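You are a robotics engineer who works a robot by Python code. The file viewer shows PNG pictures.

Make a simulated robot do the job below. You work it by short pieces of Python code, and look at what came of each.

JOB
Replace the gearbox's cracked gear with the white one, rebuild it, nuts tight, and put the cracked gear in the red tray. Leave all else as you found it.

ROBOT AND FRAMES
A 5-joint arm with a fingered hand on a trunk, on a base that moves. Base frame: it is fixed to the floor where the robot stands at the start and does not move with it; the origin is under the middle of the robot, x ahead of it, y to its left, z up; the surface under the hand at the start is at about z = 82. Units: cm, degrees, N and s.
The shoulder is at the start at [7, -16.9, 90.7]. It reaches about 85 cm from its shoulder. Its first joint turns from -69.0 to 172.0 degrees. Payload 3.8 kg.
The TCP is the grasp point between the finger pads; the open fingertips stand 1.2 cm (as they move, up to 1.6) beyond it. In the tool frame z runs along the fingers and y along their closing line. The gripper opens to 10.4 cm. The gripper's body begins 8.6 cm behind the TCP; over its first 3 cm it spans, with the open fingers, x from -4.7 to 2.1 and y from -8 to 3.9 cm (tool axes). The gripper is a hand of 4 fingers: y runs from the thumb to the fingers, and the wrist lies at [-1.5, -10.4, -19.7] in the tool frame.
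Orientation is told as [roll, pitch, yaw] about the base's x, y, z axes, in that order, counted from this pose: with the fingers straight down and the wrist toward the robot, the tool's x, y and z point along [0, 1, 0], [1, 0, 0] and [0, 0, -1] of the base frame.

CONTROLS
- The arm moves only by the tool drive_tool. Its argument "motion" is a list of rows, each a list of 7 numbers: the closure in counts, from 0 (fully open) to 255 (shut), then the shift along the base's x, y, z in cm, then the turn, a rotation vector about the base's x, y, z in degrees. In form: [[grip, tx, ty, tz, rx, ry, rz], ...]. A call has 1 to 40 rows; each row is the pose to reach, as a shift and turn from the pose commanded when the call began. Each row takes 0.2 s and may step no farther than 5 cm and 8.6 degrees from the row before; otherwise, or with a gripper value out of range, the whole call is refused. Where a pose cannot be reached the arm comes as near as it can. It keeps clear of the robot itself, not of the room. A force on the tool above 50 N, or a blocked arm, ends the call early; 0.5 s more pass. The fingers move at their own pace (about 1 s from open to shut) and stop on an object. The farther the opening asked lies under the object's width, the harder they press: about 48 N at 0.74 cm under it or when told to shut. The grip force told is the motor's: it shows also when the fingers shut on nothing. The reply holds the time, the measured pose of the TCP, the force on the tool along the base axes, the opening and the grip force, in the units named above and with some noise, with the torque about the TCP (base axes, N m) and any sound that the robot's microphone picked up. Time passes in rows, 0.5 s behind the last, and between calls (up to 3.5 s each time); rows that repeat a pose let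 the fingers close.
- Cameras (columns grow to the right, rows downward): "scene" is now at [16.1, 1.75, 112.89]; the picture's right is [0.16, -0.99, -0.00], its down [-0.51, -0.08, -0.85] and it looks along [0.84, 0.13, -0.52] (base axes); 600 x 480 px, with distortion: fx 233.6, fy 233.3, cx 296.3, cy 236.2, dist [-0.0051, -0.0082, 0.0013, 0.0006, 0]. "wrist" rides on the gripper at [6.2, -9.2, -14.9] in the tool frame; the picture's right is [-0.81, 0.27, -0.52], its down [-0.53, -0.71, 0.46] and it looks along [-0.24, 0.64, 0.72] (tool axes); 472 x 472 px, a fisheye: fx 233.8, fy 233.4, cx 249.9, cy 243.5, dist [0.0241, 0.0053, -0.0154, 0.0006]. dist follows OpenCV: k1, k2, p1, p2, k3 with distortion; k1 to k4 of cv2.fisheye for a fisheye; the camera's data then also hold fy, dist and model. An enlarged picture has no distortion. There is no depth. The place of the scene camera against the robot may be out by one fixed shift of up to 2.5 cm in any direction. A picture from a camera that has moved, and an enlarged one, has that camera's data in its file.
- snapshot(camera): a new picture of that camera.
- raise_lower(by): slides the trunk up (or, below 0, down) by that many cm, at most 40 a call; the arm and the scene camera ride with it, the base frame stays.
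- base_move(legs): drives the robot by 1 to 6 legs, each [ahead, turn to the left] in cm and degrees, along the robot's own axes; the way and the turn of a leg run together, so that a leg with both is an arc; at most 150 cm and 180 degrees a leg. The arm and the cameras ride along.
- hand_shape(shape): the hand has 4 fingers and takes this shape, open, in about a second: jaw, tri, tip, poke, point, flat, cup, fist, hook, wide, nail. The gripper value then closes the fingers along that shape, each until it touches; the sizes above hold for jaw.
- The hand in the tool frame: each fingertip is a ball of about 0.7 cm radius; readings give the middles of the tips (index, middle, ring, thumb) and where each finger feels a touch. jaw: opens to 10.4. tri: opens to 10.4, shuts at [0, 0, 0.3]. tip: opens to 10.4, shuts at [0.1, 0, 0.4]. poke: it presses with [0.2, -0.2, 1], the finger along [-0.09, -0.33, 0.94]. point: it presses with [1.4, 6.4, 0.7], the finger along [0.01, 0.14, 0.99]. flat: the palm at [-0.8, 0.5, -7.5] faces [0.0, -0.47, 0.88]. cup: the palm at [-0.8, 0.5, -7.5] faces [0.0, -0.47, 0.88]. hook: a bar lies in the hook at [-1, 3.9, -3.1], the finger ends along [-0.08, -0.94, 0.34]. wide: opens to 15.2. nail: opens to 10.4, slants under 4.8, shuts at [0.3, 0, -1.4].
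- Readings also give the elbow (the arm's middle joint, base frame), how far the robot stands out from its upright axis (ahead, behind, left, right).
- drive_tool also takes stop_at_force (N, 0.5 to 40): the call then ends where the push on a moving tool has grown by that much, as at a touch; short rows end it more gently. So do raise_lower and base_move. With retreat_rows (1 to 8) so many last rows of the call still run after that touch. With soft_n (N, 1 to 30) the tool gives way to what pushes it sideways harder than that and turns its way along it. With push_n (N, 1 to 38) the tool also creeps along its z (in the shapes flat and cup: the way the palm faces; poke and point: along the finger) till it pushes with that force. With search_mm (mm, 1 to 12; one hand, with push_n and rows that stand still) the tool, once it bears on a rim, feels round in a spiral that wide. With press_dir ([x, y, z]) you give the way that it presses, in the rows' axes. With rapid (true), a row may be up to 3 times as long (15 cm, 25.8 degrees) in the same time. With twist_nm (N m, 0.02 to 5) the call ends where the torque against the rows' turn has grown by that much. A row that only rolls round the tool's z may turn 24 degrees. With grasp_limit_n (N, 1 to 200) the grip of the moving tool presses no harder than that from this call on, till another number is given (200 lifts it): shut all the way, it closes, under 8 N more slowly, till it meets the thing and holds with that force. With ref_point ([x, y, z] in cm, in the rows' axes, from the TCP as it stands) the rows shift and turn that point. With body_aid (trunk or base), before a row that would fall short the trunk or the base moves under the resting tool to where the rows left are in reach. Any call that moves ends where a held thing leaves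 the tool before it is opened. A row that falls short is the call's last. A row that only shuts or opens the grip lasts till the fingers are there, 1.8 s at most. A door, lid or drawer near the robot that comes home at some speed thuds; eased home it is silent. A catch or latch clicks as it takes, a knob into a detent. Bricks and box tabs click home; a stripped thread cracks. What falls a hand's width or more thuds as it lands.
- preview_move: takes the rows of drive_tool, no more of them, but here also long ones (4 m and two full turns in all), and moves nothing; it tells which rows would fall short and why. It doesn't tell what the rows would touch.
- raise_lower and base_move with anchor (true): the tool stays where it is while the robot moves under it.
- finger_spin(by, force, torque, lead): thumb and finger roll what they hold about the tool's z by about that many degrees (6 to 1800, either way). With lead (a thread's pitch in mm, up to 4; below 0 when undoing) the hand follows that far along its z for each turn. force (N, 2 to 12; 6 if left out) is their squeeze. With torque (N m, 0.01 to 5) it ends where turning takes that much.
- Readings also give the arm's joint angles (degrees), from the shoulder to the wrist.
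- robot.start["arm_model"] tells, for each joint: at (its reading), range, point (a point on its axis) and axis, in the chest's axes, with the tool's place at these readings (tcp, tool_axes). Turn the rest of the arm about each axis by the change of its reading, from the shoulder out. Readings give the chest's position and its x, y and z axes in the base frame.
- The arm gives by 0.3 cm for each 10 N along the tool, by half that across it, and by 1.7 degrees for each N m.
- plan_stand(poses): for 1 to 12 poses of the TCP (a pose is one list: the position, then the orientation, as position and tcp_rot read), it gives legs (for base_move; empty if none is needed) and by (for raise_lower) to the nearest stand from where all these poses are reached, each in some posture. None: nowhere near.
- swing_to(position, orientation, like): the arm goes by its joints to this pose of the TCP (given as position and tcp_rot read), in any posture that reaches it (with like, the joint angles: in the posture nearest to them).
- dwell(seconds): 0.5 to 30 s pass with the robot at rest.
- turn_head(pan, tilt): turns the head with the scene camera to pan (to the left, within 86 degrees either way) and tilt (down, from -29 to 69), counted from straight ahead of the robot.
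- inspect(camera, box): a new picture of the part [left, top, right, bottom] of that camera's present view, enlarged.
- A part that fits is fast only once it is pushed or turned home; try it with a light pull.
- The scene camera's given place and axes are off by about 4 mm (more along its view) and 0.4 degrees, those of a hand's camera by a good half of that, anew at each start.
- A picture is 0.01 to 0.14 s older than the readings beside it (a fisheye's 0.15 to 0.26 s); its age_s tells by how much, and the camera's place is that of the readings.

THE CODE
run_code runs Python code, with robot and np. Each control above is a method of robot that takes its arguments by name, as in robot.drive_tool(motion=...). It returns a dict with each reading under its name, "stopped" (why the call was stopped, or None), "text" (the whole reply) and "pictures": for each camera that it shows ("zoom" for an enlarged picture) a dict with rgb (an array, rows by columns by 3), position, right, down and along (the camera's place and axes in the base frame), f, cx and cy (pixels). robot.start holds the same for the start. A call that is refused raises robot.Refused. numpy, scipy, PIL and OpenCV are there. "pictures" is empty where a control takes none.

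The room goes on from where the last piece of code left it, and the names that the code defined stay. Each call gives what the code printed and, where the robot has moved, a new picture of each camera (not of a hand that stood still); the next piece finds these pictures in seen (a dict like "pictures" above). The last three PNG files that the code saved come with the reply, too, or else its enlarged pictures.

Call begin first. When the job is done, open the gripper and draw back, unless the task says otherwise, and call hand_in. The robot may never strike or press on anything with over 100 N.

Request:
begin()

```text
The code runs in /workdir/runs/start0.
time_s: 0.0
position: [58.09, -14.19, 118.11]
tcp_rot: [0.0, 0.1, 0.0]
force: [0.5, -0.9, -0.5]
ft_torque: [-0.02, -0.02, -0.01]
grip_width: 10.35
gripper_force: 0.0
shape: jaw
fingertips: [[0.62, 5.67, 0.32], [-1.07, 5.91, 0.37], [-2.77, 5.81, -0.03], [0.0, -5.87, 0.19]]
joint angles: [128.2, -1.2, 0.0, 23.9, 0.0, -115.2, 1.2]
elbow: [31.82, -16.36, 114.0]
trunk travel left (down, up): [-35.9, 58.1]
robot x, y, heading: [-0.03, -0.3, 0.1]
stands out: [65.7, 27.2, 30.9, 30.9]
chest position: [-0.08, 0.07, 90.67]
chest axes: [[1.0, 0.0, 0.0], [0.0, 1.0, 0.0001], [0.0, -0.0001, 1.0]]
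head pan, tilt: [8.9, 31.4]
at 0 s; pictures: scene, wrist
```

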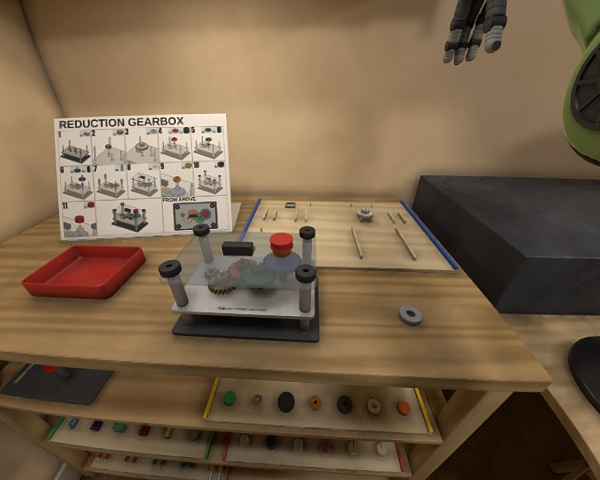

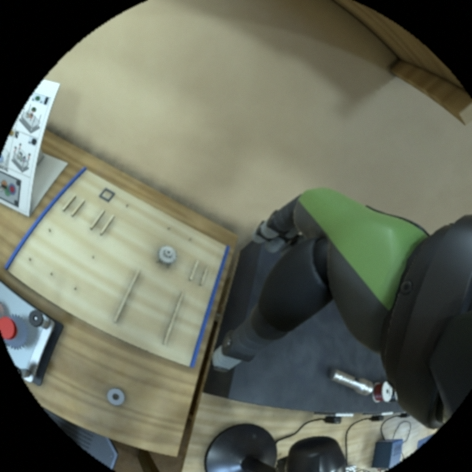

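```python
import json
print({k:v for k,v in robot.start.items() if k not in('pictures','text')})
r=robot.inspect(camera='scene',box=[50,105,240,245])
print(r['pictures'].keys())
from PIL import Image
def save(p,name):
    Image.fromarray(p['rgb']).save(name)
save(r['pictures']['zoom'],'a.png')
print(r['pictures']['zoom']['rgb'].shape)
r=robot.inspect(camera='scene',box=[150,210,335,350]); save(r['pictures']['zoom'],'b.png')
r=robot.inspect(camera='scene',box=[240,180,470,340]); save(r['pictures']['zoom'],'c.png')
print({k:v for k,v in r['pictures']['zoom'].items() if k!='rgb'})
```

```text
{'stopped': None, 'time_s': 0.0, 'position': [58.09, -14.19, 118.11], 'tcp_rot': [0.0, 0.1, 0.0], 'force': [0.5, -0.9, -0.5], 'ft_torque': [-0.02, -0.02, -0.01], 'grip_width': 10.35, 'gripper_force': 0.0, 'shape': 'jaw', 'fingertips': [[0.62, 5.67, 0.32], [-1.07, 5.91, 0.37], [-2.77, 5.81, -0.03], [0.0, -5.87, 0.19]], 'joint angles': [128.2, -1.2, 0.0, 23.9, 0.0, -115.2, 1.2], 'elbow': [31.82, -16.36, 114.0], 'trunk travel left (down, up)': [-35.9, 58.1], 'robot x, y, heading': [-0.03, -0.3, 0.1], 'stands out': [65.7, 27.2, 30.9, 30.9], 'chest position': [-0.08, 0.07, 90.67], 'chest axes': [[1.0, 0.0, 0.0], [0.0, 1.0, 0.0001], [0.0, -0.0001, 1.0]], 'head pan, tilt': [8.9, 31.4], 'arm_model': {'at': [128.24, -1.21, 0.0, 23.93, 0.0, -115.17, 1.2], 'range': [[-66.0, 170.0], [-23.0, 147.0], [0.0, 0.0], [2.0, 144.0], [0.0, 0.0], [-115.0, 115.0], [-172.0, 172.0]], 'point': [[7.0, -10.03, 0.01], [7.0, -16.95, 0.01], [14.99, -16.73, 6.31], [31.82, -16.23, 23.35], [38.68, -16.03, 29.98], [47.67, -15.65, 47.03], [50.98, -15.66, 42.63]], 'axis': [[0.0, -1.0, 0.0001], [0.619, -0.0001, -0.7854], [0.0, 0.0, 0.0], [0.0166, -0.9998, 0.0132], [0.0, 0.0, 0.0], [0.0166, -0.9998, 0.0132], [0.6018, -0.0006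, -0.7986]], 'slides': [False, False, False, False, False, False, False], 'tcp': [58.12, -14.17, 27.3], 'tool_axes': [[0.0002, 1.0, -0.0005], [1.0, -0.0002, 0.0], [0.0, -0.0005, -1.0]]}}
dict_keys(['zoom'])
(479, 600, 3)
{'position': array([ 16.1 ,   1.75, 112.89]), 'right': array([ 1.552e-01, -9.879e-01, -1.000e-04]), 'down': array([-0.5144, -0.0807, -0.8538]), 'along': array([ 0.8434,  0.1325, -0.5207]), 'f': 606.3, 'cx': 146.3, 'cy': 177.5, 'age_s': 0.021}
at 0 s; pictures: a.png, b.png, c.png
```

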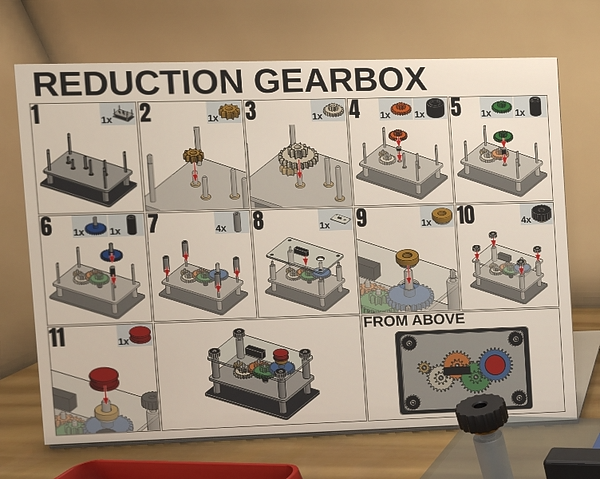

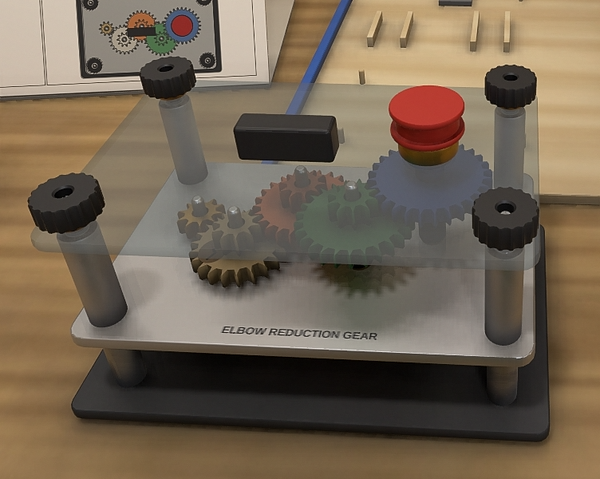

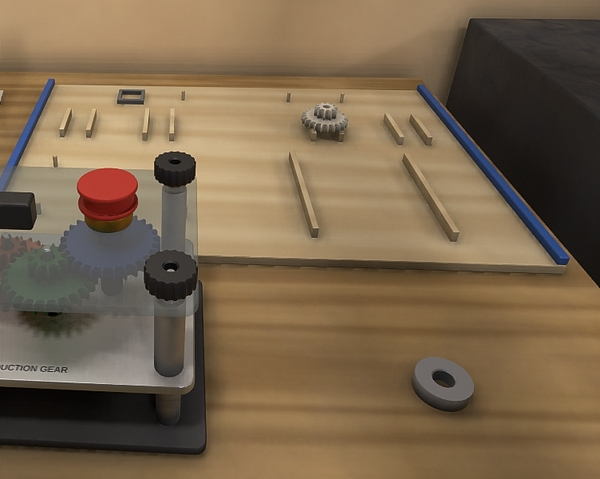

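```python
r=robot.inspect(camera='scene',box=[55,125,145,200]); save(r['pictures']['zoom'],'a.png')
r=robot.inspect(camera='scene',box=[140,122,230,200]); save(r['pictures']['zoom'],'b.png')
r=robot.inspect(camera='scene',box=[195,235,295,310]); save(r['pictures']['zoom'],'c.png')
```

```text
at 0 s; pictures: a.png, b.png, c.png
```

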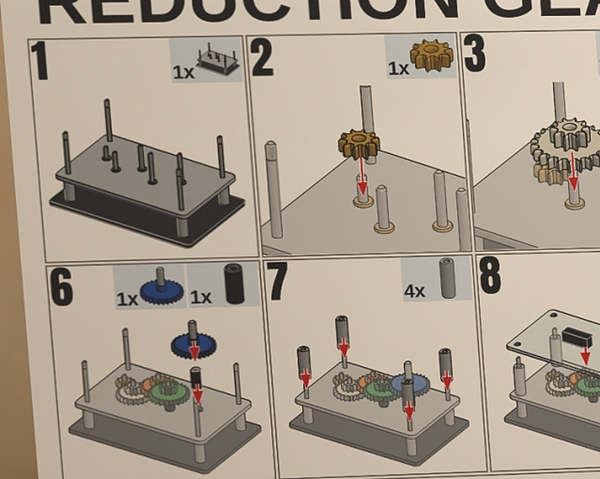

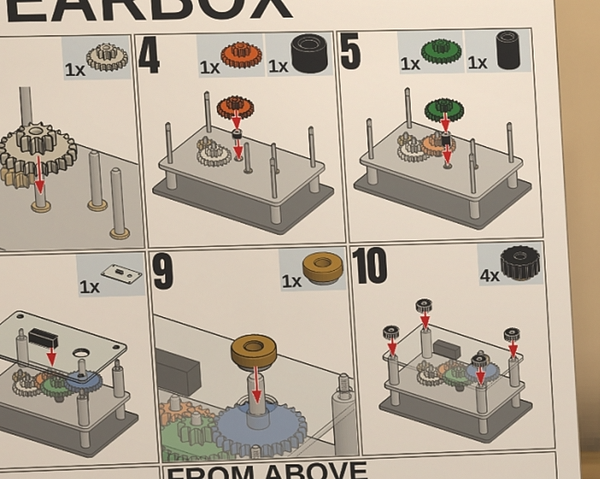

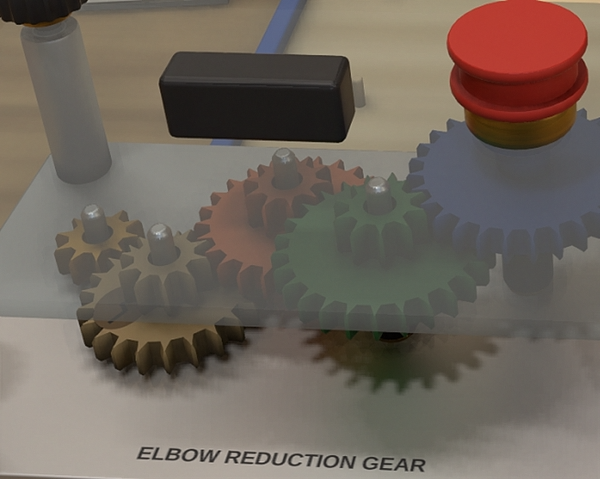

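```python
r=robot.inspect(camera='scene',box=[55,165,155,240]); save(r['pictures']['zoom'],'a.png')
r=robot.inspect(camera='scene',box=[140,165,235,240]); save(r['pictures']['zoom'],'b.png')
r=robot.inspect(camera='scene',box=[330,190,430,270]); save(r['pictures']['zoom'],'c.png')
```

```text
at 0 s; pictures: a.png, b.png, c.png
```

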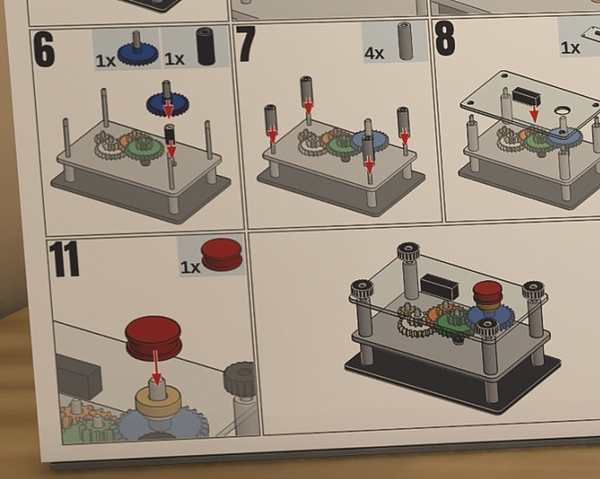

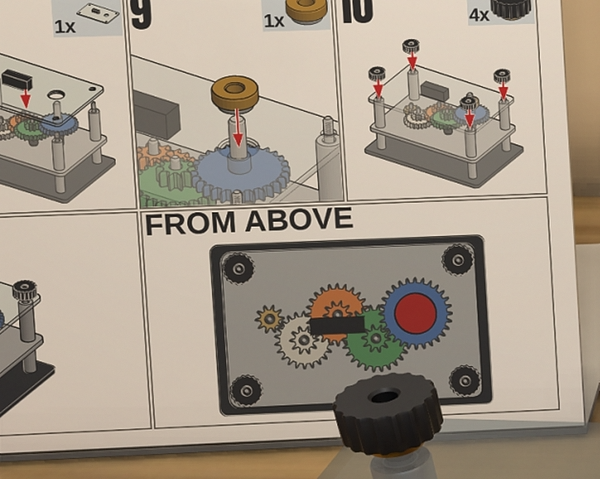

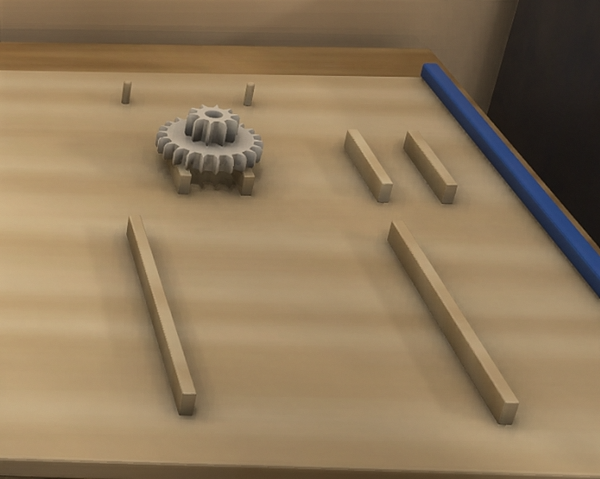

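```python
import cv2
from scipy.spatial.transform import Rotation as Rot
from scipy.optimize import least_squares
AM=robot.start['arm_model']
JI=[0,1,3,5,6]
R0=np.array([[0,1,0],[1,0,0],[0,0,-1]],float).T
def fk(q):
    # q: 7 angles; returns tcp, R (columns = tool axes) in chest frame, and joint points
    R=np.eye(3); t=np.zeros(3); pts=[]
    for i in range(7):
        ax=np.array(AM['axis'][i]); p=np.array(AM['point'][i])
        pts.append(R@p+t)
        if np.linalg.norm(ax)<.5: continue
        Ri=Rot.from_rotvec(ax/np.linalg.norm(ax)*np.radians(q[i]-AM['at'][i])).as_matrix()
        t=t+R@(p-Ri@p); R=R@Ri
    return R@np.array(AM['tcp'])+t, R@np.array(AM['tool_axes']).T, pts
def rpy2R(rpy): return Rot.from_euler('xyz',rpy,degrees=True).as_matrix()@R0
def R2rpy(R): return Rot.from_matrix(R@R0.T).as_euler('xyz',degrees=True)
lo=np.array([AM['range'][i][0] for i in JI]); hi=np.array([AM['range'][i][1] for i in JI])
def q7(x):
    q=np.zeros(7); q[JI]=x; return q
def ik_down(p,x0=(40,0,60,-60,0)):
    def f(x):
        t,R,_=fk(q7(x)); return np.r_[t-p,30*(R[:2,2])]
    s=least_squares(f,np.clip(x0,lo+.1,hi-.1),bounds=(lo,hi))
    t,R,_=fk(q7(s.x))
    return s.x,np.abs(s.fun).max(),R2rpy(R)
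for z in (0,-15,-30):
  for x in (40,50,60):
    for y in (-35,-25,-15,-5,5):
        q,e,rpy=ik_down(np.array([x,y,z]))
        print(z,x,y,np.round(q),round(e,2),np.round(rpy,1))
print([m for m in dir(robot) if not m.startswith('_')])
for k,v in robot.start['pictures'].items(): print(k,{a:b for a,b in v.items() if a!='rgb'})
```

```text
0 40 -35 [  36.   36.  134. -115.   31.] 10.66 [ -1.7 -27.6 -37. ]
0 40 -25 [  33.   20.  144. -115.   18.] 13.22 [ -0.1 -27.8 -18.8]
0 40 -15 [  35.   -2.  144. -115.   -1.] 13.43 [  0.9 -26.6   1.2]
0 40 -5 [  34.  -23.  143. -115.  -19.] 12.73 [  2.1 -27.8  20.5]
0 40 5 [  47.  -23.  122. -115.  -14.] 15.11 [  4.4 -20.3  23.3]
0 50 -35 [  61.   27.   99. -115.   14.] 10.1 [ -1.8 -12.3 -32.6]
0 50 -25 [  55.   14.  113. -115.    9.] 10.1 [ -1.  -17.1 -16.1]
0 50 -15 [  53.   -1.  116. -115.   -1.] 9.88 [ -0.2 -17.8   1.9]
0 50 -5 [  57.  -16.  109. -115.  -11.] 9.81 [  0.1 -15.3  20.3]
0 50 5 [  68.  -23.   90. -115.  -11.] 10.88 [ 1.  -7.6 29.1]
0 60 -35 [  75.   21.   78. -115.    7.] 3.93 [ -0.7  -2.1 -26.2]
0 60 -25 [  73.   11.   83. -115.    3.] 5.85 [ -0.8  -4.1 -12.7]
0 60 -15 [  72.   -1.   84. -115.   -1.] 6.18 [-0.6 -4.7  1.8]
0 60 -5 [  74.  -12.   81. -115.   -6.] 5.02 [-0.4 -3.4 16. ]
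0 60 5 [  76.  -22.   76. -115.   -9.] 2.35 [-0.2 -1.3 28.4]
-15 40 -35 [  12.   37.  142. -115.   46.] 6.96 [ -0.6 -15.9 -40.9]
-15 40 -25 [  16.   19.  144. -115.   24.] 7.5 [ -0.4 -11.9 -21.5]
-15 40 -15 [  19.   -2.  144. -115.   -2.] 7.54 [  0.2 -10.6   1.7]
-15 40 -5 [  16.  -21.  144. -115.  -26.] 7.07 [  1.1 -12.8  23.5]
-15 40 5 [  22.  -23.  135. -115.  -24.] 7.11 [  4.2 -10.2  25.4]
-15 50 -35 [  34.   28.  118. -115.   32.] 3.94 [ -0.8  -8.3 -40. ]
-15 50 -25 [  32.   14.  126. -115.   17.] 4.27 [ -0.3  -8.8 -19.6]
-15 50 -15 [  33.   -1.  128. -115.   -1.] 4.47 [ 0.1 -8.6  1.3]
-15 50 -5 [  34.  -16.  123. -115.  -18.] 3.73 [ 0.4 -7.9 22.5]
-15 50 5 [  41.  -23.  110. -115.  -24.] 5.1 [ 2.  -4.3 33.7]
-15 60 -35 [  51.   23.   97. -115.   24.] 0.1 [ -0.   -0.1 -37.3]
-15 60 -25 [  49.   12.  103. -115.   12.] 0.79 [ -0.1  -1.2 -18.3]
-15 60 -15 [  49.   -1.  104. -115.   -1.] 0.81 [-0.1 -1.2  1. ]
-15 60 -5 [  50.  -13.  100. -115.  -13.] 0.24 [ 0.  -0.3 20.4]
-15 60 5 [  53.  -23.   91. -111.  -23.] 0.14 [ 0.1  0.  37.4]
-30 40 -35 [   3.   34.  135. -115.   60.] 1.37 [ -0.1  -3.1 -54.5]
-30 40 -25 [   4.   19.  144. -115.   33.] 0.24 [ -0.   -0.5 -28.5]
-30 40 -15 [   6.   -1.  144. -113.   -2.] 0.47 [-0.1  0.5  1.6]
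-30 40 -5 [   7.  -21.  140. -115.  -35.] 0.17 [ 0.  -0.3 32. ]
-30 40 5 [  12.  -23.  129. -115.  -37.] 6.9 [ 3.   2.3 37.4]
-30 50 -35 [  19.   27.  116. -110.   46.] 0.0 [ -0.    0.  -49.6]
-30 50 -25 [  18.   15.  124. -108.   24.] 0.0 [ -0.    0.  -23.8]
-30 50 -15 [  18.   -1.  125. -107.   -1.] 0.0 [-0.   0.   1.1]
-30 50 -5 [  20.  -16.  121. -107.  -25.] 0.0 [ 0.   0.  26.1]
-30 50 5 [  24.  -23.  109. -106.  -35.] 3.3 [ 1.5  1.4 40. ]
-30 60 -35 [ 32.  22.  95. -96.  31.] 0.0 [ -0.    0.  -37.9]
-30 60 -25 [ 31.  11. 101. -97.  16.] 0.0 [ -0.    0.  -18.8]
-30 60 -15 [ 31.  -1. 103. -96.  -1.] 0.0 [-0.   0.   0.9]
-30 60 -5 [ 32. -12.  98. -95. -17.] 0.0 [ 0.   0.  20.4]
-30 60 5 [ 36. -22.  88. -93. -31.] 0.0 [ 0.   0.  38.6]
['Refused', 'start']
scene {'position': array([ 16.1 ,   1.75, 112.89]), 'right': array([ 1.552e-01, -9.879e-01, -1.000e-04]), 'down': array([-0.5144, -0.0807, -0.8538]), 'along': array([ 0.8434,  0.1325, -0.5207]), 'f': 233.6, 'cx': 296.3, 'cy': 236.2, 'fy': 233.3, 'dist': array([-0.0051, -0.0082,  0.0013,  0.0006,  0.    ]), 'model': 'radial', 'age_s': 0.021}
wrist {'position': array([ 48.89,  -7.99, 132.85]), 'right': array([ 0.2737, -0.8106,  0.5177]), 'down': array([-0.7128, -0.5324, -0.4566]), 'along': array([ 0.6457, -0.2441, -0.7235]), 'f': 233.8, 'cx': 249.9, 'cy': 243.5, 'fy': 233.4, 'dist': array([ 0.0241,  0.0053, -0.0154,  0.0006]), 'model': 'fisheye', 'age_s': 0.176}
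at 0 s; pictures: none, as the robot has not moved
```

```python
import pickle
from PIL import ImageDraw
PICS={}
def camR(p):
    R=np.array([p['right'],p['down'],p['along']],float)
    U,_,Vt=np.linalg.svd(R); return U@Vt
def mosaic(box,name=None,camera='scene',S=6,tw=96,th=76):
    l,t,r_,b=box
    nx=int(np.ceil((r_-l)/ (tw-6))); ny=int(np.ceil((b-t)/(th-6)))
    xs=np.linspace(l,r_-tw,nx) if nx>1 else [(l+r_-tw)/2]
    ys=np.linspace(t,b-th,ny) if ny>1 else [(t+b-th)/2]
    tiles=[]
    for y in ys:
        for x in xs:
            x0=int(np.clip(round(x),0,600-tw)); y0=int(np.clip(round(y),0,480-th))
            tiles.append(robot.inspect(camera=camera,box=[x0,y0,x0+tw,y0+th])['pictures']['zoom'])
    F=233.6*S; R=camR(tiles[0])
    cs=[]
    for z in tiles:
        h,w=z['rgb'].shape[:2]
        K=np.array([[z['f'],0,z['cx']],[0,z['f'],z['cy']],[0,0,1]])
        H=np.diag([F,F,1])@R@camR(z).T@np.linalg.inv(K)
        c=(H@np.array([[0,0,1],[w,0,1],[0,h,1],[w,h,1]]).T).T; cs.append((H,c[:,:2]/c[:,2:]))
    allc=np.vstack([c for _,c in cs]); m=np.floor(allc.min(0)); M=np.ceil(allc.max(0))
    W,Hh=(M-m).astype(int); out=np.zeros((Hh,W,3),np.float32); ws=np.zeros((Hh,W),np.float32)
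    for z,(H,_) in zip(tiles,cs):
        h,w=z['rgb'].shape[:2]
        H2=np.array([[1,0,-m[0]],[0,1,-m[1]],[0,0,1]])@H
        wy=np.minimum(np.arange(h),np.arange(h)[::-1]); wx=np.minimum(np.arange(w),np.arange(w)[::-1])
        wt=np.minimum.outer(wy,wx).astype(np.float32)
        wt=cv2.warpPerspective(wt,H2,(W,Hh)); out+=cv2.warpPerspective(z['rgb'].astype(np.float32),H2,(W,Hh),flags=cv2.INTER_CUBIC,borderMode=cv2.BORDER_REPLICATE)*wt[...,None]; ws+=wt
    out=np.clip(out/np.maximum(ws,1e-6)[...,None],0,255).astype(np.uint8)
    p=dict(rgb=out,position=np.mean([z['position'] for z in tiles],0),right=R[0],down=R[1],along=R[2],f=F,cx=-m[0],cy=-m[1],cam=camera)
    if name: PICS[name]=p
    return p
p=mosaic([150,215,330,350],'g0'); save(p,'a.png'); print(p['rgb'].shape,{k:v for k,v in p.items() if k!='rgb'})
p=mosaic([235,185,470,335],'t0'); save(p,'b.png'); print(p['rgb'].shape)
PICS['scene0']=robot.start['pictures']['scene']; PICS['wrist0']=robot.start['pictures']['wrist']
```

```text
(821, 1087, 3) {'position': array([ 16.1 ,   1.75, 112.89]), 'right': array([ 1.55169218e-01, -9.87887901e-01, -9.78068285e-05]), 'down': array([-0.51438889, -0.0807114 , -0.85375039]), 'along': array([ 0.84340179,  0.13252609, -0.52068249]), 'f': 1401.6, 'cx': np.float64(884.0), 'cy': np.float64(131.0), 'cam': 'scene'}
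(912, 1418, 3)
at 0 s; pictures: a.png, b.png
```

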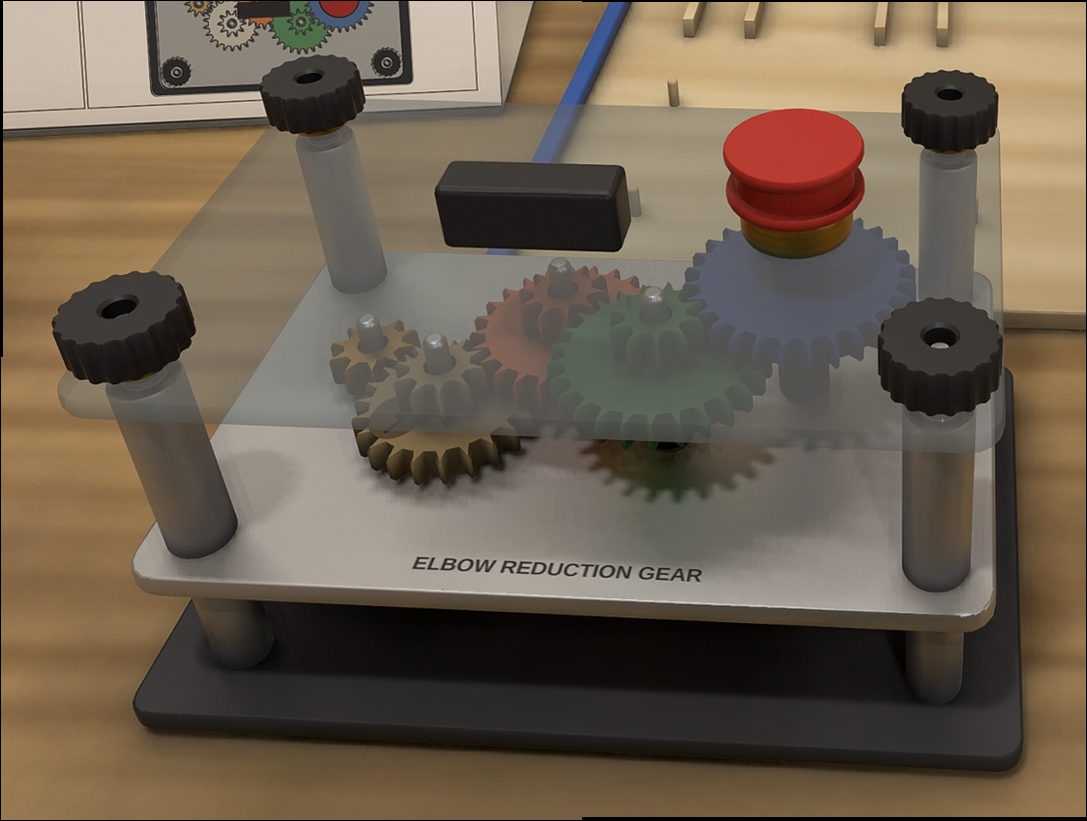

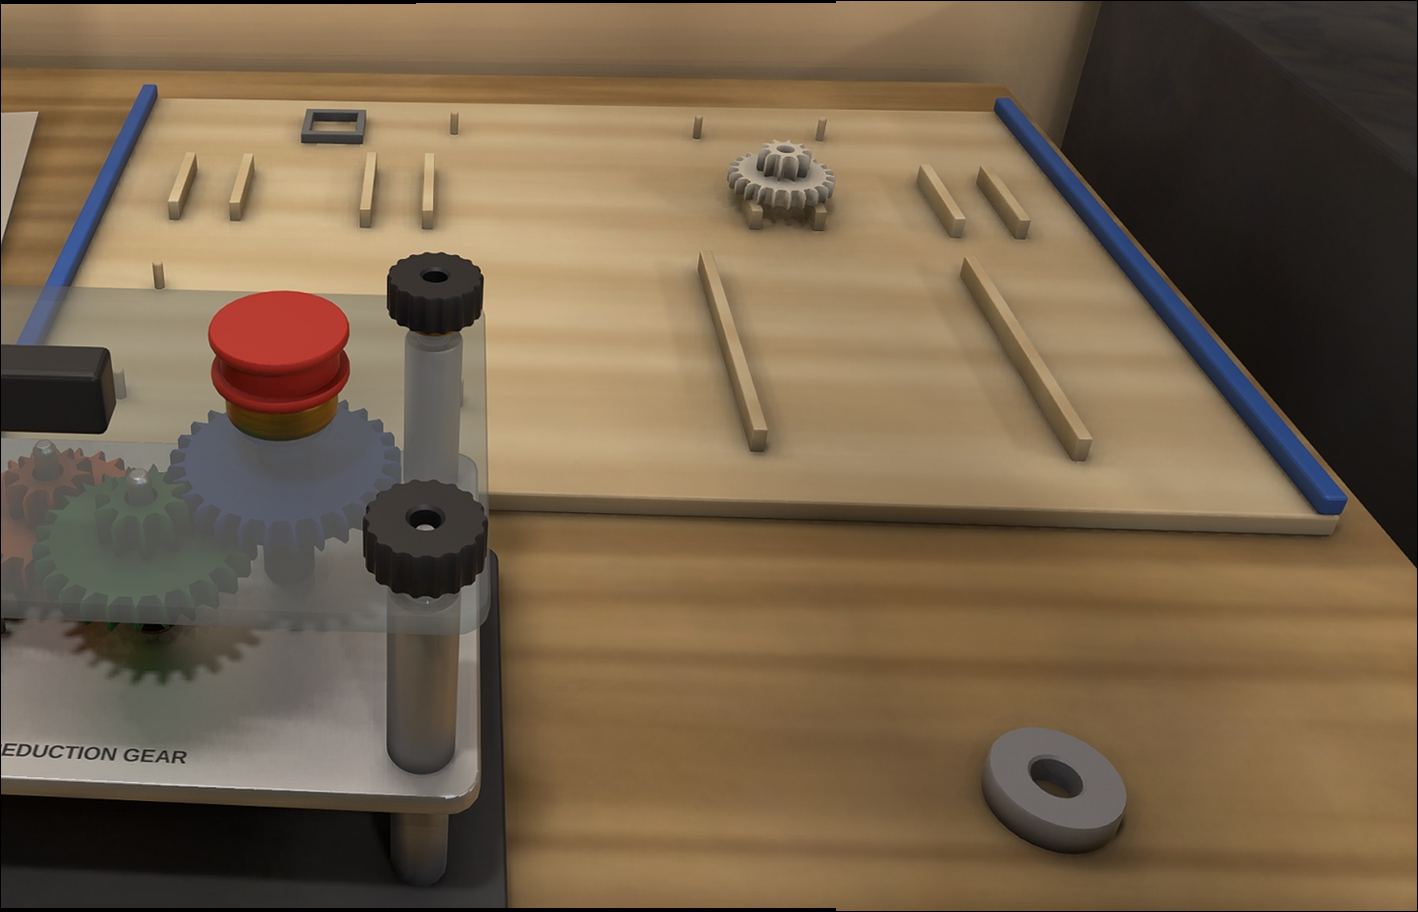

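```python
def rd(r,keys=('stopped','position','tcp_rot','force','ft_torque','grip_width','gripper_force','joint angles','chest position','robot x, y, heading')):
    print({k:r.get(k) for k in keys if k in r})
PICS['card0']=mosaic([50,110,235,245])
r=robot.turn_head(pan=75,tilt=45); 
a=robot.snapshot(camera='scene')['pictures']['scene']['rgb']
r=robot.turn_head(pan=10,tilt=69); 
b=robot.snapshot(camera='scene')['pictures']['scene']['rgb']
r=robot.turn_head(pan=-70,tilt=45); 
c=robot.snapshot(camera='scene')['pictures']['scene']['rgb']
Image.fromarray(np.hstack([a,b,c])).save('a.png')
r=robot.turn_head(pan=15,tilt=55); 
r=robot.raise_lower(by=25); print(r['text'])
```

```text
time_s: 10.8
position: [58.1, -14.21, 143.01]
tcp_rot: [0.0, 0.1, 0.0]
force: [0.2, -0.5, 0.0]
ft_torque: [-0.03, -0.01, 0.02]
grip_width: 10.35
gripper_force: 0.1
shape: jaw
fingertips: [[0.62, 5.67, 0.32], [-1.07, 5.91, 0.37], [-2.77, 5.81, -0.03], [0.0, -5.87, 0.19]]
joint angles: [128.7, -1.2, 0.0, 22.9, 0.0, -114.6, 1.2]
elbow: [31.5, -16.02, 139.36]
trunk travel left (down, up): [-60.9, 33.1]
robot x, y, heading: [-0.03, -0.3, 0.1]
stands out: [65.7, 27.2, 30.9, 30.9]
chest position: [0.06, 0.03, 115.59]
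chest axes: [[1.0, 0.0, 0.0004], [0.0, 1.0, 0.0001], [-0.0004, -0.0001, 1.0]]
head pan, tilt: [15.0, 54.9]
at 11 s; pictures: scene, wrist, a.png
```

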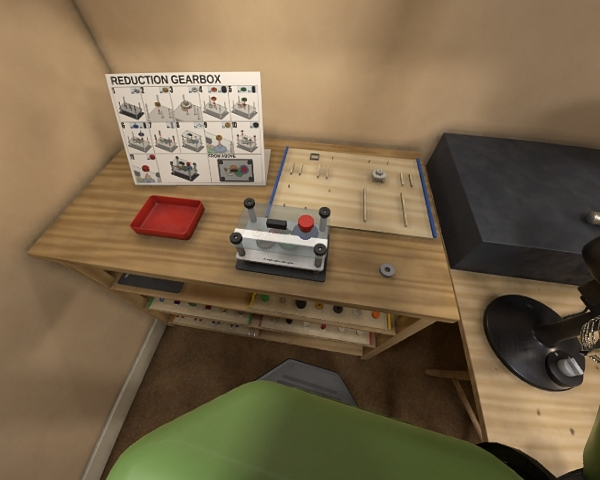

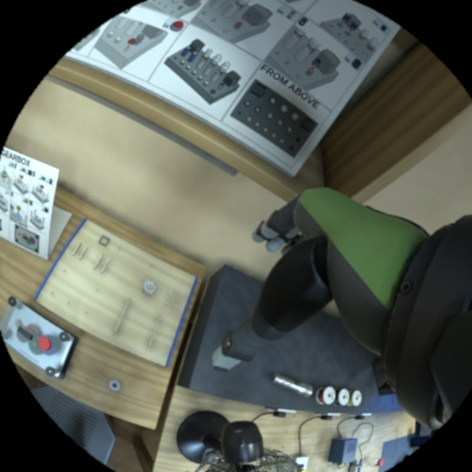

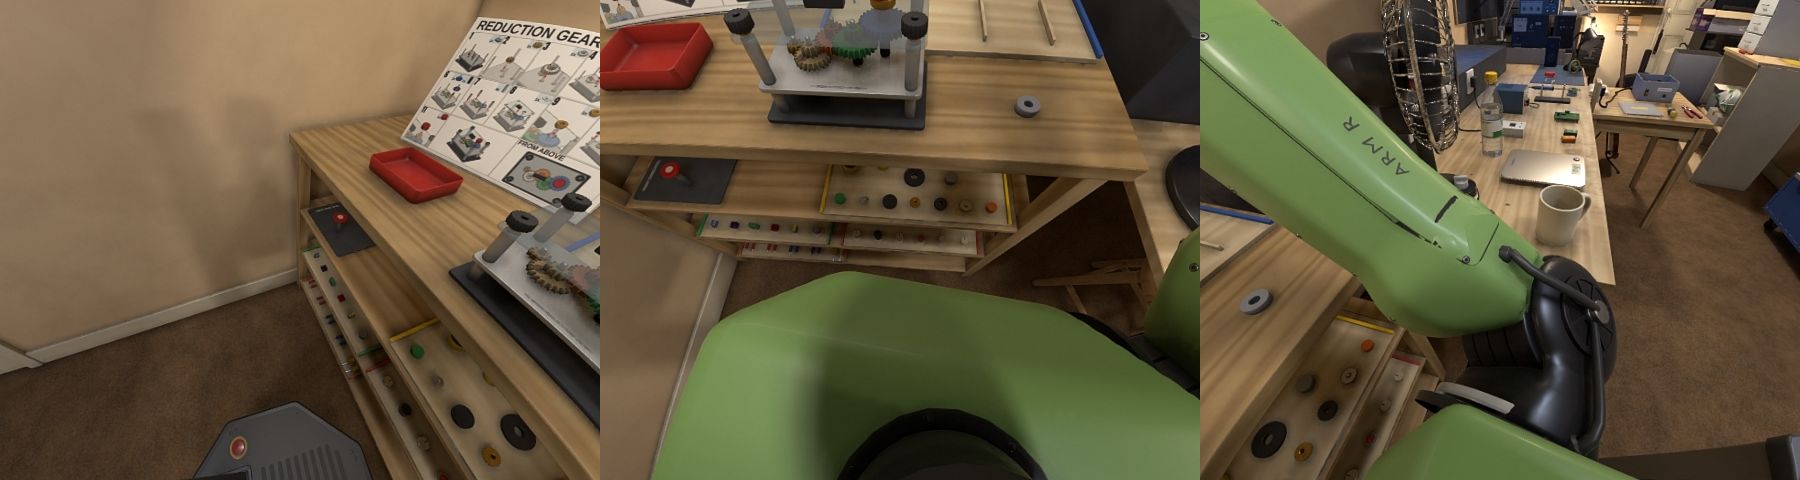

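```python
PICS['scene1']=seen['scene']; PICS['wrist1']=seen['wrist']
p=mosaic([220,185,345,290],'g1'); save(p,'a.png'); print(p['rgb'].shape,{k:v for k,v in p.items() if k!='rgb'})
p=mosaic([260,140,450,290],'t1'); save(p,'b.png')
r=robot.turn_head(pan=0,tilt=5); 
a=robot.snapshot(camera='scene')['pictures']['scene']; PICS['up1']=a
r=robot.turn_head(pan=-60,tilt=30); 
b=robot.snapshot(camera='scene')['pictures']['scene']; PICS['right1']=b
r=robot.turn_head(pan=80,tilt=45); 
c=robot.snapshot(camera='scene')['pictures']['scene']; PICS['left1']=c
Image.fromarray(np.hstack([c['rgb'],a['rgb'],b['rgb']])).save('c.png')
r=robot.turn_head(pan=15,tilt=55); 
```

```text
(636, 752, 3) {'position': array([ 13.38,   2.26, 133.68]), 'right': array([ 2.58480176e-01, -9.66016562e-01, -1.38797248e-05]), 'down': array([-0.79019845, -0.21142769, -0.57522582]), 'along': array([ 0.55567473,  0.14869544, -0.81799466]), 'f': 1401.6, 'cx': np.float64(459.0), 'cy': np.float64(311.0), 'cam': 'scene'}
at 19 s; pictures: scene, wrist, a.png, b.png, c.png
```

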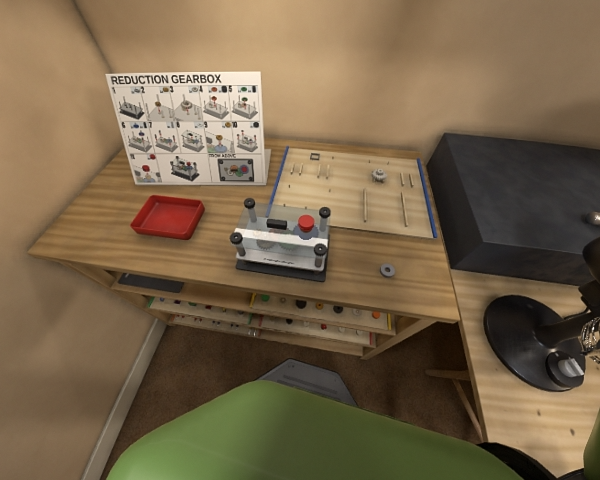

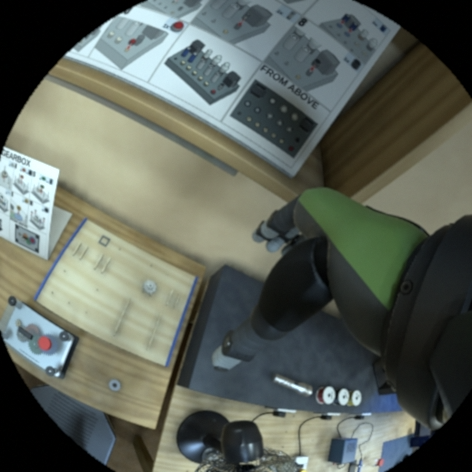

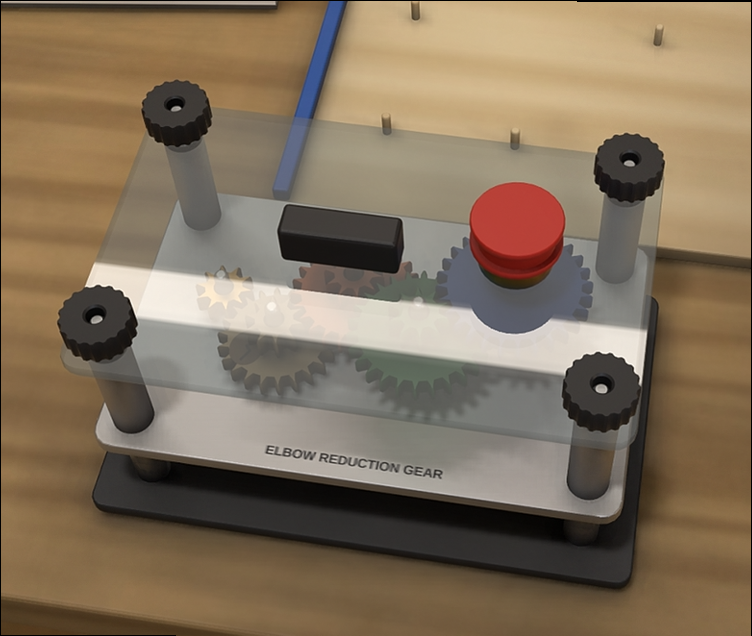

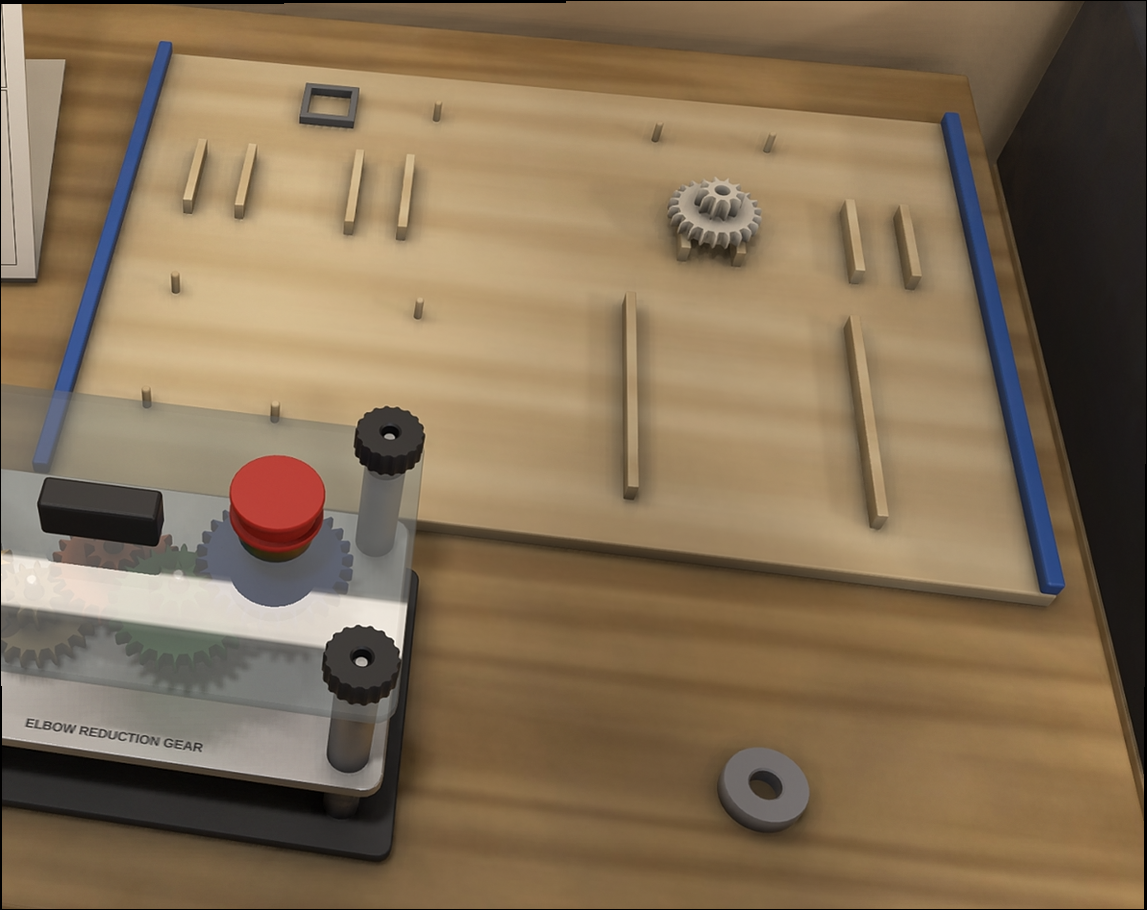

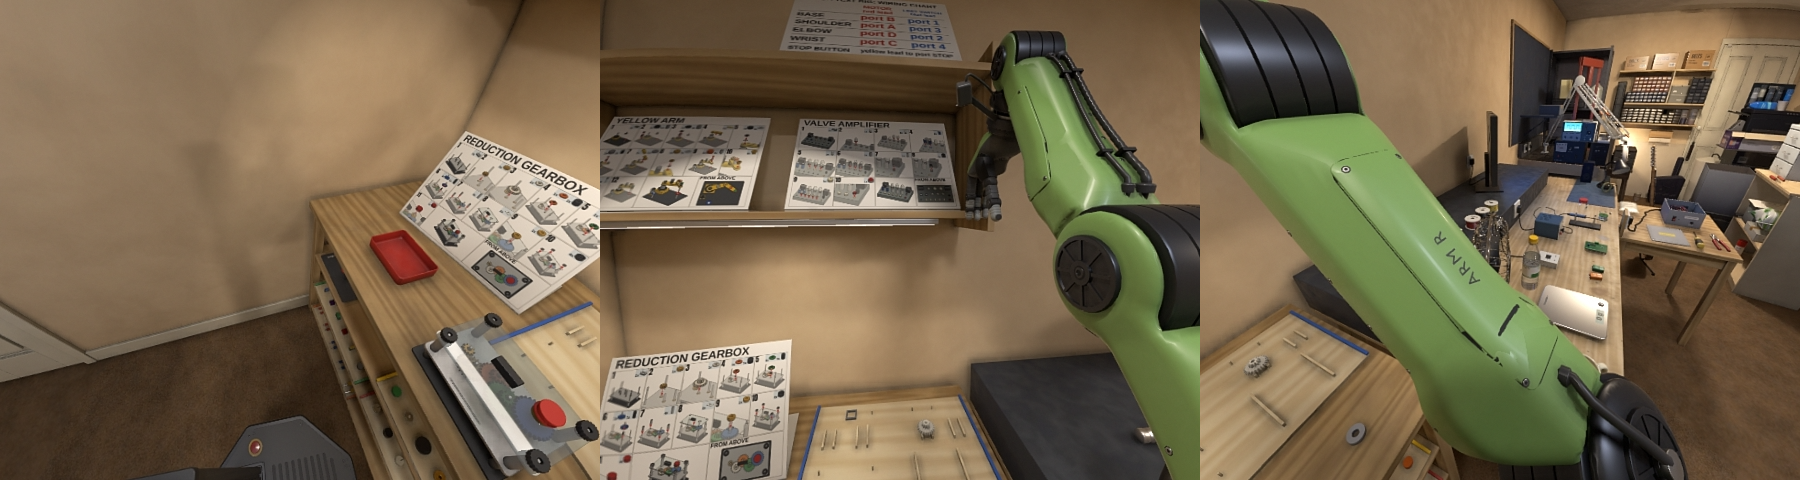

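```python
def ray(p,u,v):
    if p.get('model')=='fisheye':
        K=np.array([[p['f'],0,p['cx']],[0,p['fy'],p['cy']],[0,0,1.]])
        x,y=cv2.fisheye.undistortPoints(np.array([[[u,v]]],float),K,np.array(p['dist'],float))[0,0]
    elif p.get('model')=='radial':
        K=np.array([[p['f'],0,p['cx']],[0,p['fy'],p['cy']],[0,0,1.]])
        x,y=cv2.undistortPoints(np.array([[[u,v]]],float),K,np.array(p['dist'],float))[0,0]
    else: x,y=(u-p['cx'])/p['f'],(v-p['cy'])/p['f']
    d=camR(p).T@np.array([x,y,1.]); return np.array(p['position'],float),d/np.linalg.norm(d)
def proj(p,P):
    P=np.atleast_2d(np.array(P,float)); c=(P-np.array(p['position']))@camR(p).T
    if p.get('model')=='fisheye':
        r=np.hypot(c[:,0],c[:,1]); th=np.arctan2(r,c[:,2]); k=p['dist']
        td=th*(1+k[0]*th**2+k[1]*th**4+k[2]*th**6+k[3]*th**8)
        return np.c_[p['cx']+p['f']*td*c[:,0]/r,p['cy']+p['fy']*td*c[:,1]/r]
    if p.get('model')=='radial':
        K=np.array([[p['f'],0,p['cx']],[0,p['fy'],p['cy']],[0,0,1.]])
        return cv2.projectPoints(c,np.zeros(3),np.zeros(3),K,np.array(p['dist'],float))[0][:,0]
    return np.c_[p['cx']+p['f']*c[:,0]/c[:,2],p['cy']+p['f']*c[:,1]/c[:,2]]
def onz(p,u,v,z):
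    if isinstance(p,str): p=PICS[p]
    o,d=ray(p,u,v); return o+d*(z-o[2])/d[2]
def tri(obs):
    A=np.zeros((3,3)); b=np.zeros(3); rs=[]
    for n,u,v in obs:
        o,d=ray(PICS[n] if isinstance(n,str) else n,u,v); M=np.eye(3)-np.outer(d,d); A+=M; b+=M@o; rs.append((o,M))
    P=np.linalg.solve(A,b); return P,max(np.linalg.norm(M@(P-o)) for o,M in rs)
np.set_printoptions(precision=2,suppress=True,linewidth=150)
OBS={'nutFL':[('g0',119,307),('g1',96,315)],'nutBL':[('g0',310,77),('g1',175,103)],
'nutBR':[('g0',950,92),('g1',629,158),('t0',435,274),('t1',390,431)],'nutFR':[('g0',939,334),('g1',602,383),('t0',425,517),('t1',362,656)],
'red':[('g0',793,145),('g1',517,217),('t0',279,327),('t1',278,490)],
'white':[('t0',785,149),('t1',722,190)],'washer':[('t0',1056,776),('t1',765,783)],
'railL_front':[('t0',759,431),('t1',631,487)],'railR_front':[('t0',1082,440),('t1',879,516)],
'railL_back':[('t0',705,253),('t1',630,294)],'railR_back':[('t0',968,258),('t1',852,318)],
'peg1':[('t0',454,113),('t1',438,103)],'peg2':[('t0',158,263),('t1',175,274)],
'trayFR':[('t0',1333,534),('t1',1050,606)],'tableBR':[('t0',1008,87),('t1',967,76)],
'pinW':[('g0',435,341),('g1',272,306)],'pinG':[('g0',654,293),('g1',418,302)],
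'handleTL':[('g0',437,186),('g1',279,231)],'handleTR':[('g0',626,191),('g1',401,244)]}
for k,o in OBS.items(): print(k,*tri(o))
for n,uv in dict(tFL=(28,251),tFR=(459,318),trayA=(131,228),trayB=(190,234),trayC=(203,201),trayD=(150,196),cardL=(135,184),cardR=(266,185),fan=(530,340)).items():
    print(n,onz('scene1',*uv,82))
print('floor',onz('left1',90,358,0),onz('left1',310,305,0),onz('scene1',165,325,0),onz('scene1',100,478,0))
```

```text
nutFL [36.82 21.47 94.16] 0.018333419661525248
nutBL [46.91 22.56 94.1 ] 0.0010481520380334344
nutBR [48.54  5.08 94.25] 0.03525664534516372
nutFR [38.63  4.11 94.15] 0.028879359902329493
red [44.13  8.36 94.98] 0.02894036193088211
white [76.38 -7.81 86.18] 0.04130926466913921
washer [ 43.98 -12.27  83.06] 0.04306766344244239
railL_front [57.14 -5.47 84.05] 0.038180144571601515
railR_front [ 58.25 -16.35  84.12] 0.05480534277087288
railL_back [69.75 -4.21 84.12] 0.031398724861788414
railR_back [ 70.62 -15.01  84.33] 0.039988525516937136
peg1 [82.26  7.8  84.4 ] 0.042337681946292775
peg2 [65.11 18.39 84.22] 0.03362711582082071
trayFR [ 56.55 -24.26  82.4 ] 0.03059635351897724
tableBR [ 96.06 -22.46  82.21] 0.2264871583587099
pinW [41.45 17.19 89.96] 0.015422430049553832
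pinG [41.72 11.39 91.97] 0.0038331082804810386
handleTL [41.64 16.43 94.59] 0.009546313019788564
handleTR [42.33 12.09 94.44] 0.046390699681874294
tFL [25.56 79.28 82.  ]
tFR [ 36.62 -28.19  82.  ]
trayA [39.32 56.97 82.  ]
trayB [41.72 39.88 82.  ]
trayC [53.82 42.38 82.  ]
trayD [51.54 59.38 82.  ]
cardL [55.03 67.47 82.  ]
cardR [65.37 26.22 82.  ]
fan [ 35.55 -42.28  82.  ]
floor [-96.49  70.88   0.  ] [28.29 81.11  0.  ] [27.34 81.3   0.  ] [-35.02  73.61   0.  ]
at 19 s; pictures: none, as the robot has not moved
```

```python
ST={}
def upd(r):
    ST['r']=r
    if 'position' in r:
        ST['p']=np.array(r['position'],float); ST['R']=rpy2R(r['tcp_rot']); ST['q']=np.array(r['joint angles'],float)
        ST['cp']=np.array(r['chest position'],float); ST['cR']=np.array(r['chest axes'],float).T
    return r
def ikw(P,x0=None,tilt=(0,0),cp=None,cR=None):
    cp=ST['cp'] if cp is None else cp; cR=ST['cR'] if cR is None else cR
    x0=ST['q'][JI] if x0 is None else x0
    zt=np.array([tilt[0],tilt[1]])
    def f(x):
        t,R,_=fk(q7(x)); return np.r_[(cp+cR@t-P)*20,10*((cR@R)[:2,2]-zt)]
    l2=lo+1.0; h2=hi-1.0; l2[2]=6
    s=least_squares(f,np.clip(x0,l2+.01,h2-.01),bounds=(l2,h2))
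    t,R,pts=fk(q7(s.x))
    return s.x,cp+cR@t,cR@R,[cp+cR@a for a in pts]
r=upd(robot.dwell(seconds=0.5)); rd(r)
t,R,pts=fk(ST['q']); print(ST['cp']+ST['cR']@t,R2rpy(ST['cR']@R))
rows=[];x=None
for s in np.linspace(0,1,23)[1:]:
    P=ST['p']+(np.array([56,-14.2,102])-ST['p'])*s
    x,t,R,pts=ikw(P,x)
    rows.append([0,*(t-ST['p']),*Rot.from_matrix(R@ST['R'].T).as_rotvec(degrees=True)])
    print(np.round(x),t,R2rpy(R),pts[3],pts[5])
pv=robot.preview_move(motion=rows); print(pv)
```

```text
{'stopped': None, 'position': [58.14, -14.21, 143.02], 'tcp_rot': [0.0, 0.1, 0.0], 'force': [0.3, 0.3, 0.3], 'ft_torque': [0.0, 0.0, -0.03], 'grip_width': 10.35, 'gripper_force': 0.0, 'joint angles': [128.8, -1.2, 0.0, 22.8, 0.0, -114.6, 1.2], 'chest position': [0.11, 0.02, 115.59], 'robot x, y, heading': [-0.03, -0.3, 0.1]}
[ 58.24 -14.16 142.97] [-0.03  0.01 -0.03]
[ 130.   -1.   16. -114.    0.] [ 58.04 -14.21 141.16] [-0.65  4.83  0.64] [ 31.07 -16.19 139.82] [ 49.31 -15.58 161.71]
[ 131.   -1.   11. -114.   -0.] [ 57.95 -14.21 139.29] [-1.06  8.99  1.19] [ 30.96 -16.15 139.92] [ 50.74 -15.49 160.44]
[ 131.   -1.    6. -113.   -1.] [ 57.85 -14.21 137.43] [-1.45 12.8   1.81] [ 30.66 -16.09 140.21] [ 52.07 -15.38 159.01]
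[ 129.   -3.    6. -114.  -21.] [ 57.88 -14.2  135.61] [-9.48 17.21 18.66] [ 31.41 -15.26 139.43] [ 53.38 -13.85 157.53]
[ 128.   -3.    6. -114.  -23.] [ 58.48 -14.16 133.99] [-9.69 19.25 20.75] [ 32.14 -15.14 138.65] [ 54.68 -13.63 156.04]
[ 126.   -3.    6. -114.  -23.] [ 59.05 -14.13 132.31] [-9.07 21.02 21.19] [ 32.88 -15.11 137.82] [ 55.96 -13.57 154.47]
[ 124.   -3.    6. -114.  -23.] [ 59.58 -14.09 130.57] [-8.37 22.82 21.56] [ 33.6  -15.08 136.95] [ 57.23 -13.52 152.82]
[ 122.   -3.    6. -114.  -23.] [ 60.06 -14.06 128.78] [-7.61 24.64 21.93] [ 34.32 -15.06 136.03] [ 58.47 -13.48 151.09]
[ 120.   -3.    6. -114.  -23.] [ 60.48 -14.03 126.92] [-6.79 26.5  22.33] [ 35.01 -15.04 135.07] [ 59.67 -13.45 149.28]
[ 118.   -3.    6. -114.  -23.] [ 60.85 -14.01 125.02] [-5.94 28.39 22.78] [ 35.68 -15.02 134.07] [ 60.83 -13.41 147.39]
[ 116.   -3.    6. -114.  -23.] [ 61.15 -13.98 123.08] [-5.02 30.29 23.26] [ 36.33 -15.01 133.03] [ 61.94 -13.38 145.43]
[ 114.   -3.    6. -114.  -23.] [ 61.39 -13.96 121.09] [-4.05 32.22 23.79] [ 36.95 -14.99 131.95] [ 62.99 -13.36 143.4 ]
[ 112.   -3.    6. -114.  -23.] [ 61.55 -13.95 119.08] [-3.03 34.16 24.38] [ 37.53 -14.98 130.83] [ 63.98 -13.34 141.32]
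[ 109.   -3.    6. -114.  -23.] [ 61.64 -13.94 117.05] [-1.94 36.1  25.02] [ 38.08 -14.97 129.69] [ 64.9  -13.33 139.18]
[ 107.   -3.    6. -114.  -23.] [ 61.66 -13.93 115.  ] [-0.79 38.05 25.73] [ 38.58 -14.97 128.51] [ 65.75 -13.32 136.99]
[ 105.   -3.    6. -114.  -23.] [ 61.6  -13.93 112.95] [ 0.43 39.99 26.51] [ 39.05 -14.97 127.32] [ 66.51 -13.31 134.77]
[ 103.   -3.    6. -114.  -23.] [ 61.46 -13.93 110.89] [ 1.73 41.91 27.36] [ 39.47 -14.97 126.11] [ 67.19 -13.32 132.52]
[ 101.   -3.    6. -114.  -23.] [ 61.25 -13.93 108.86] [ 3.1  43.82 28.3 ] [ 39.84 -14.97 124.88] [ 67.78 -13.32 130.25]
[  99.   -3.    6. -114.  -23.] [ 60.96 -13.94 106.84] [ 4.56 45.69 29.32] [ 40.16 -14.98 123.65] [ 68.29 -13.33 127.97]
[  97.   -3.    6. -114.  -23.] [ 60.6  -13.96 104.85] [ 6.1  47.53 30.43] [ 40.44 -14.99 122.42] [ 68.71 -13.35 125.69]
[  94.   -3.    6. -114.  -23.] [ 60.17 -13.97 102.89] [ 7.74 49.33 31.64] [ 40.67 -15.   121.2 ] [ 69.04 -13.37 123.43]
[  92.   -3.    6. -114.  -23.] [ 59.67 -13.99 100.98] [ 9.48 51.08 32.96] [ 40.85 -15.01 119.98] [ 69.28 -13.39 121.18]
{'stopped': None, 'text': 'every row is in reach\nfingertips at the last pose, as now bent (base frame): [[62.2, -11.5, 96.3], [63.0, -13.0, 96.0], [64.0, -14.4, 96.1], [56.4, -16.0, 105.4]]', 'every row is in reach': '', 'fingertips at the last pose, as now bent (base frame)': [[62.2, -11.5, 96.3], [63.0, -13.0, 96.0], [64.0, -14.4, 96.1], [56.4, -16.0, 105.4]], 'pictures': {}}
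at 19 s; pictures: scene, wrist
```

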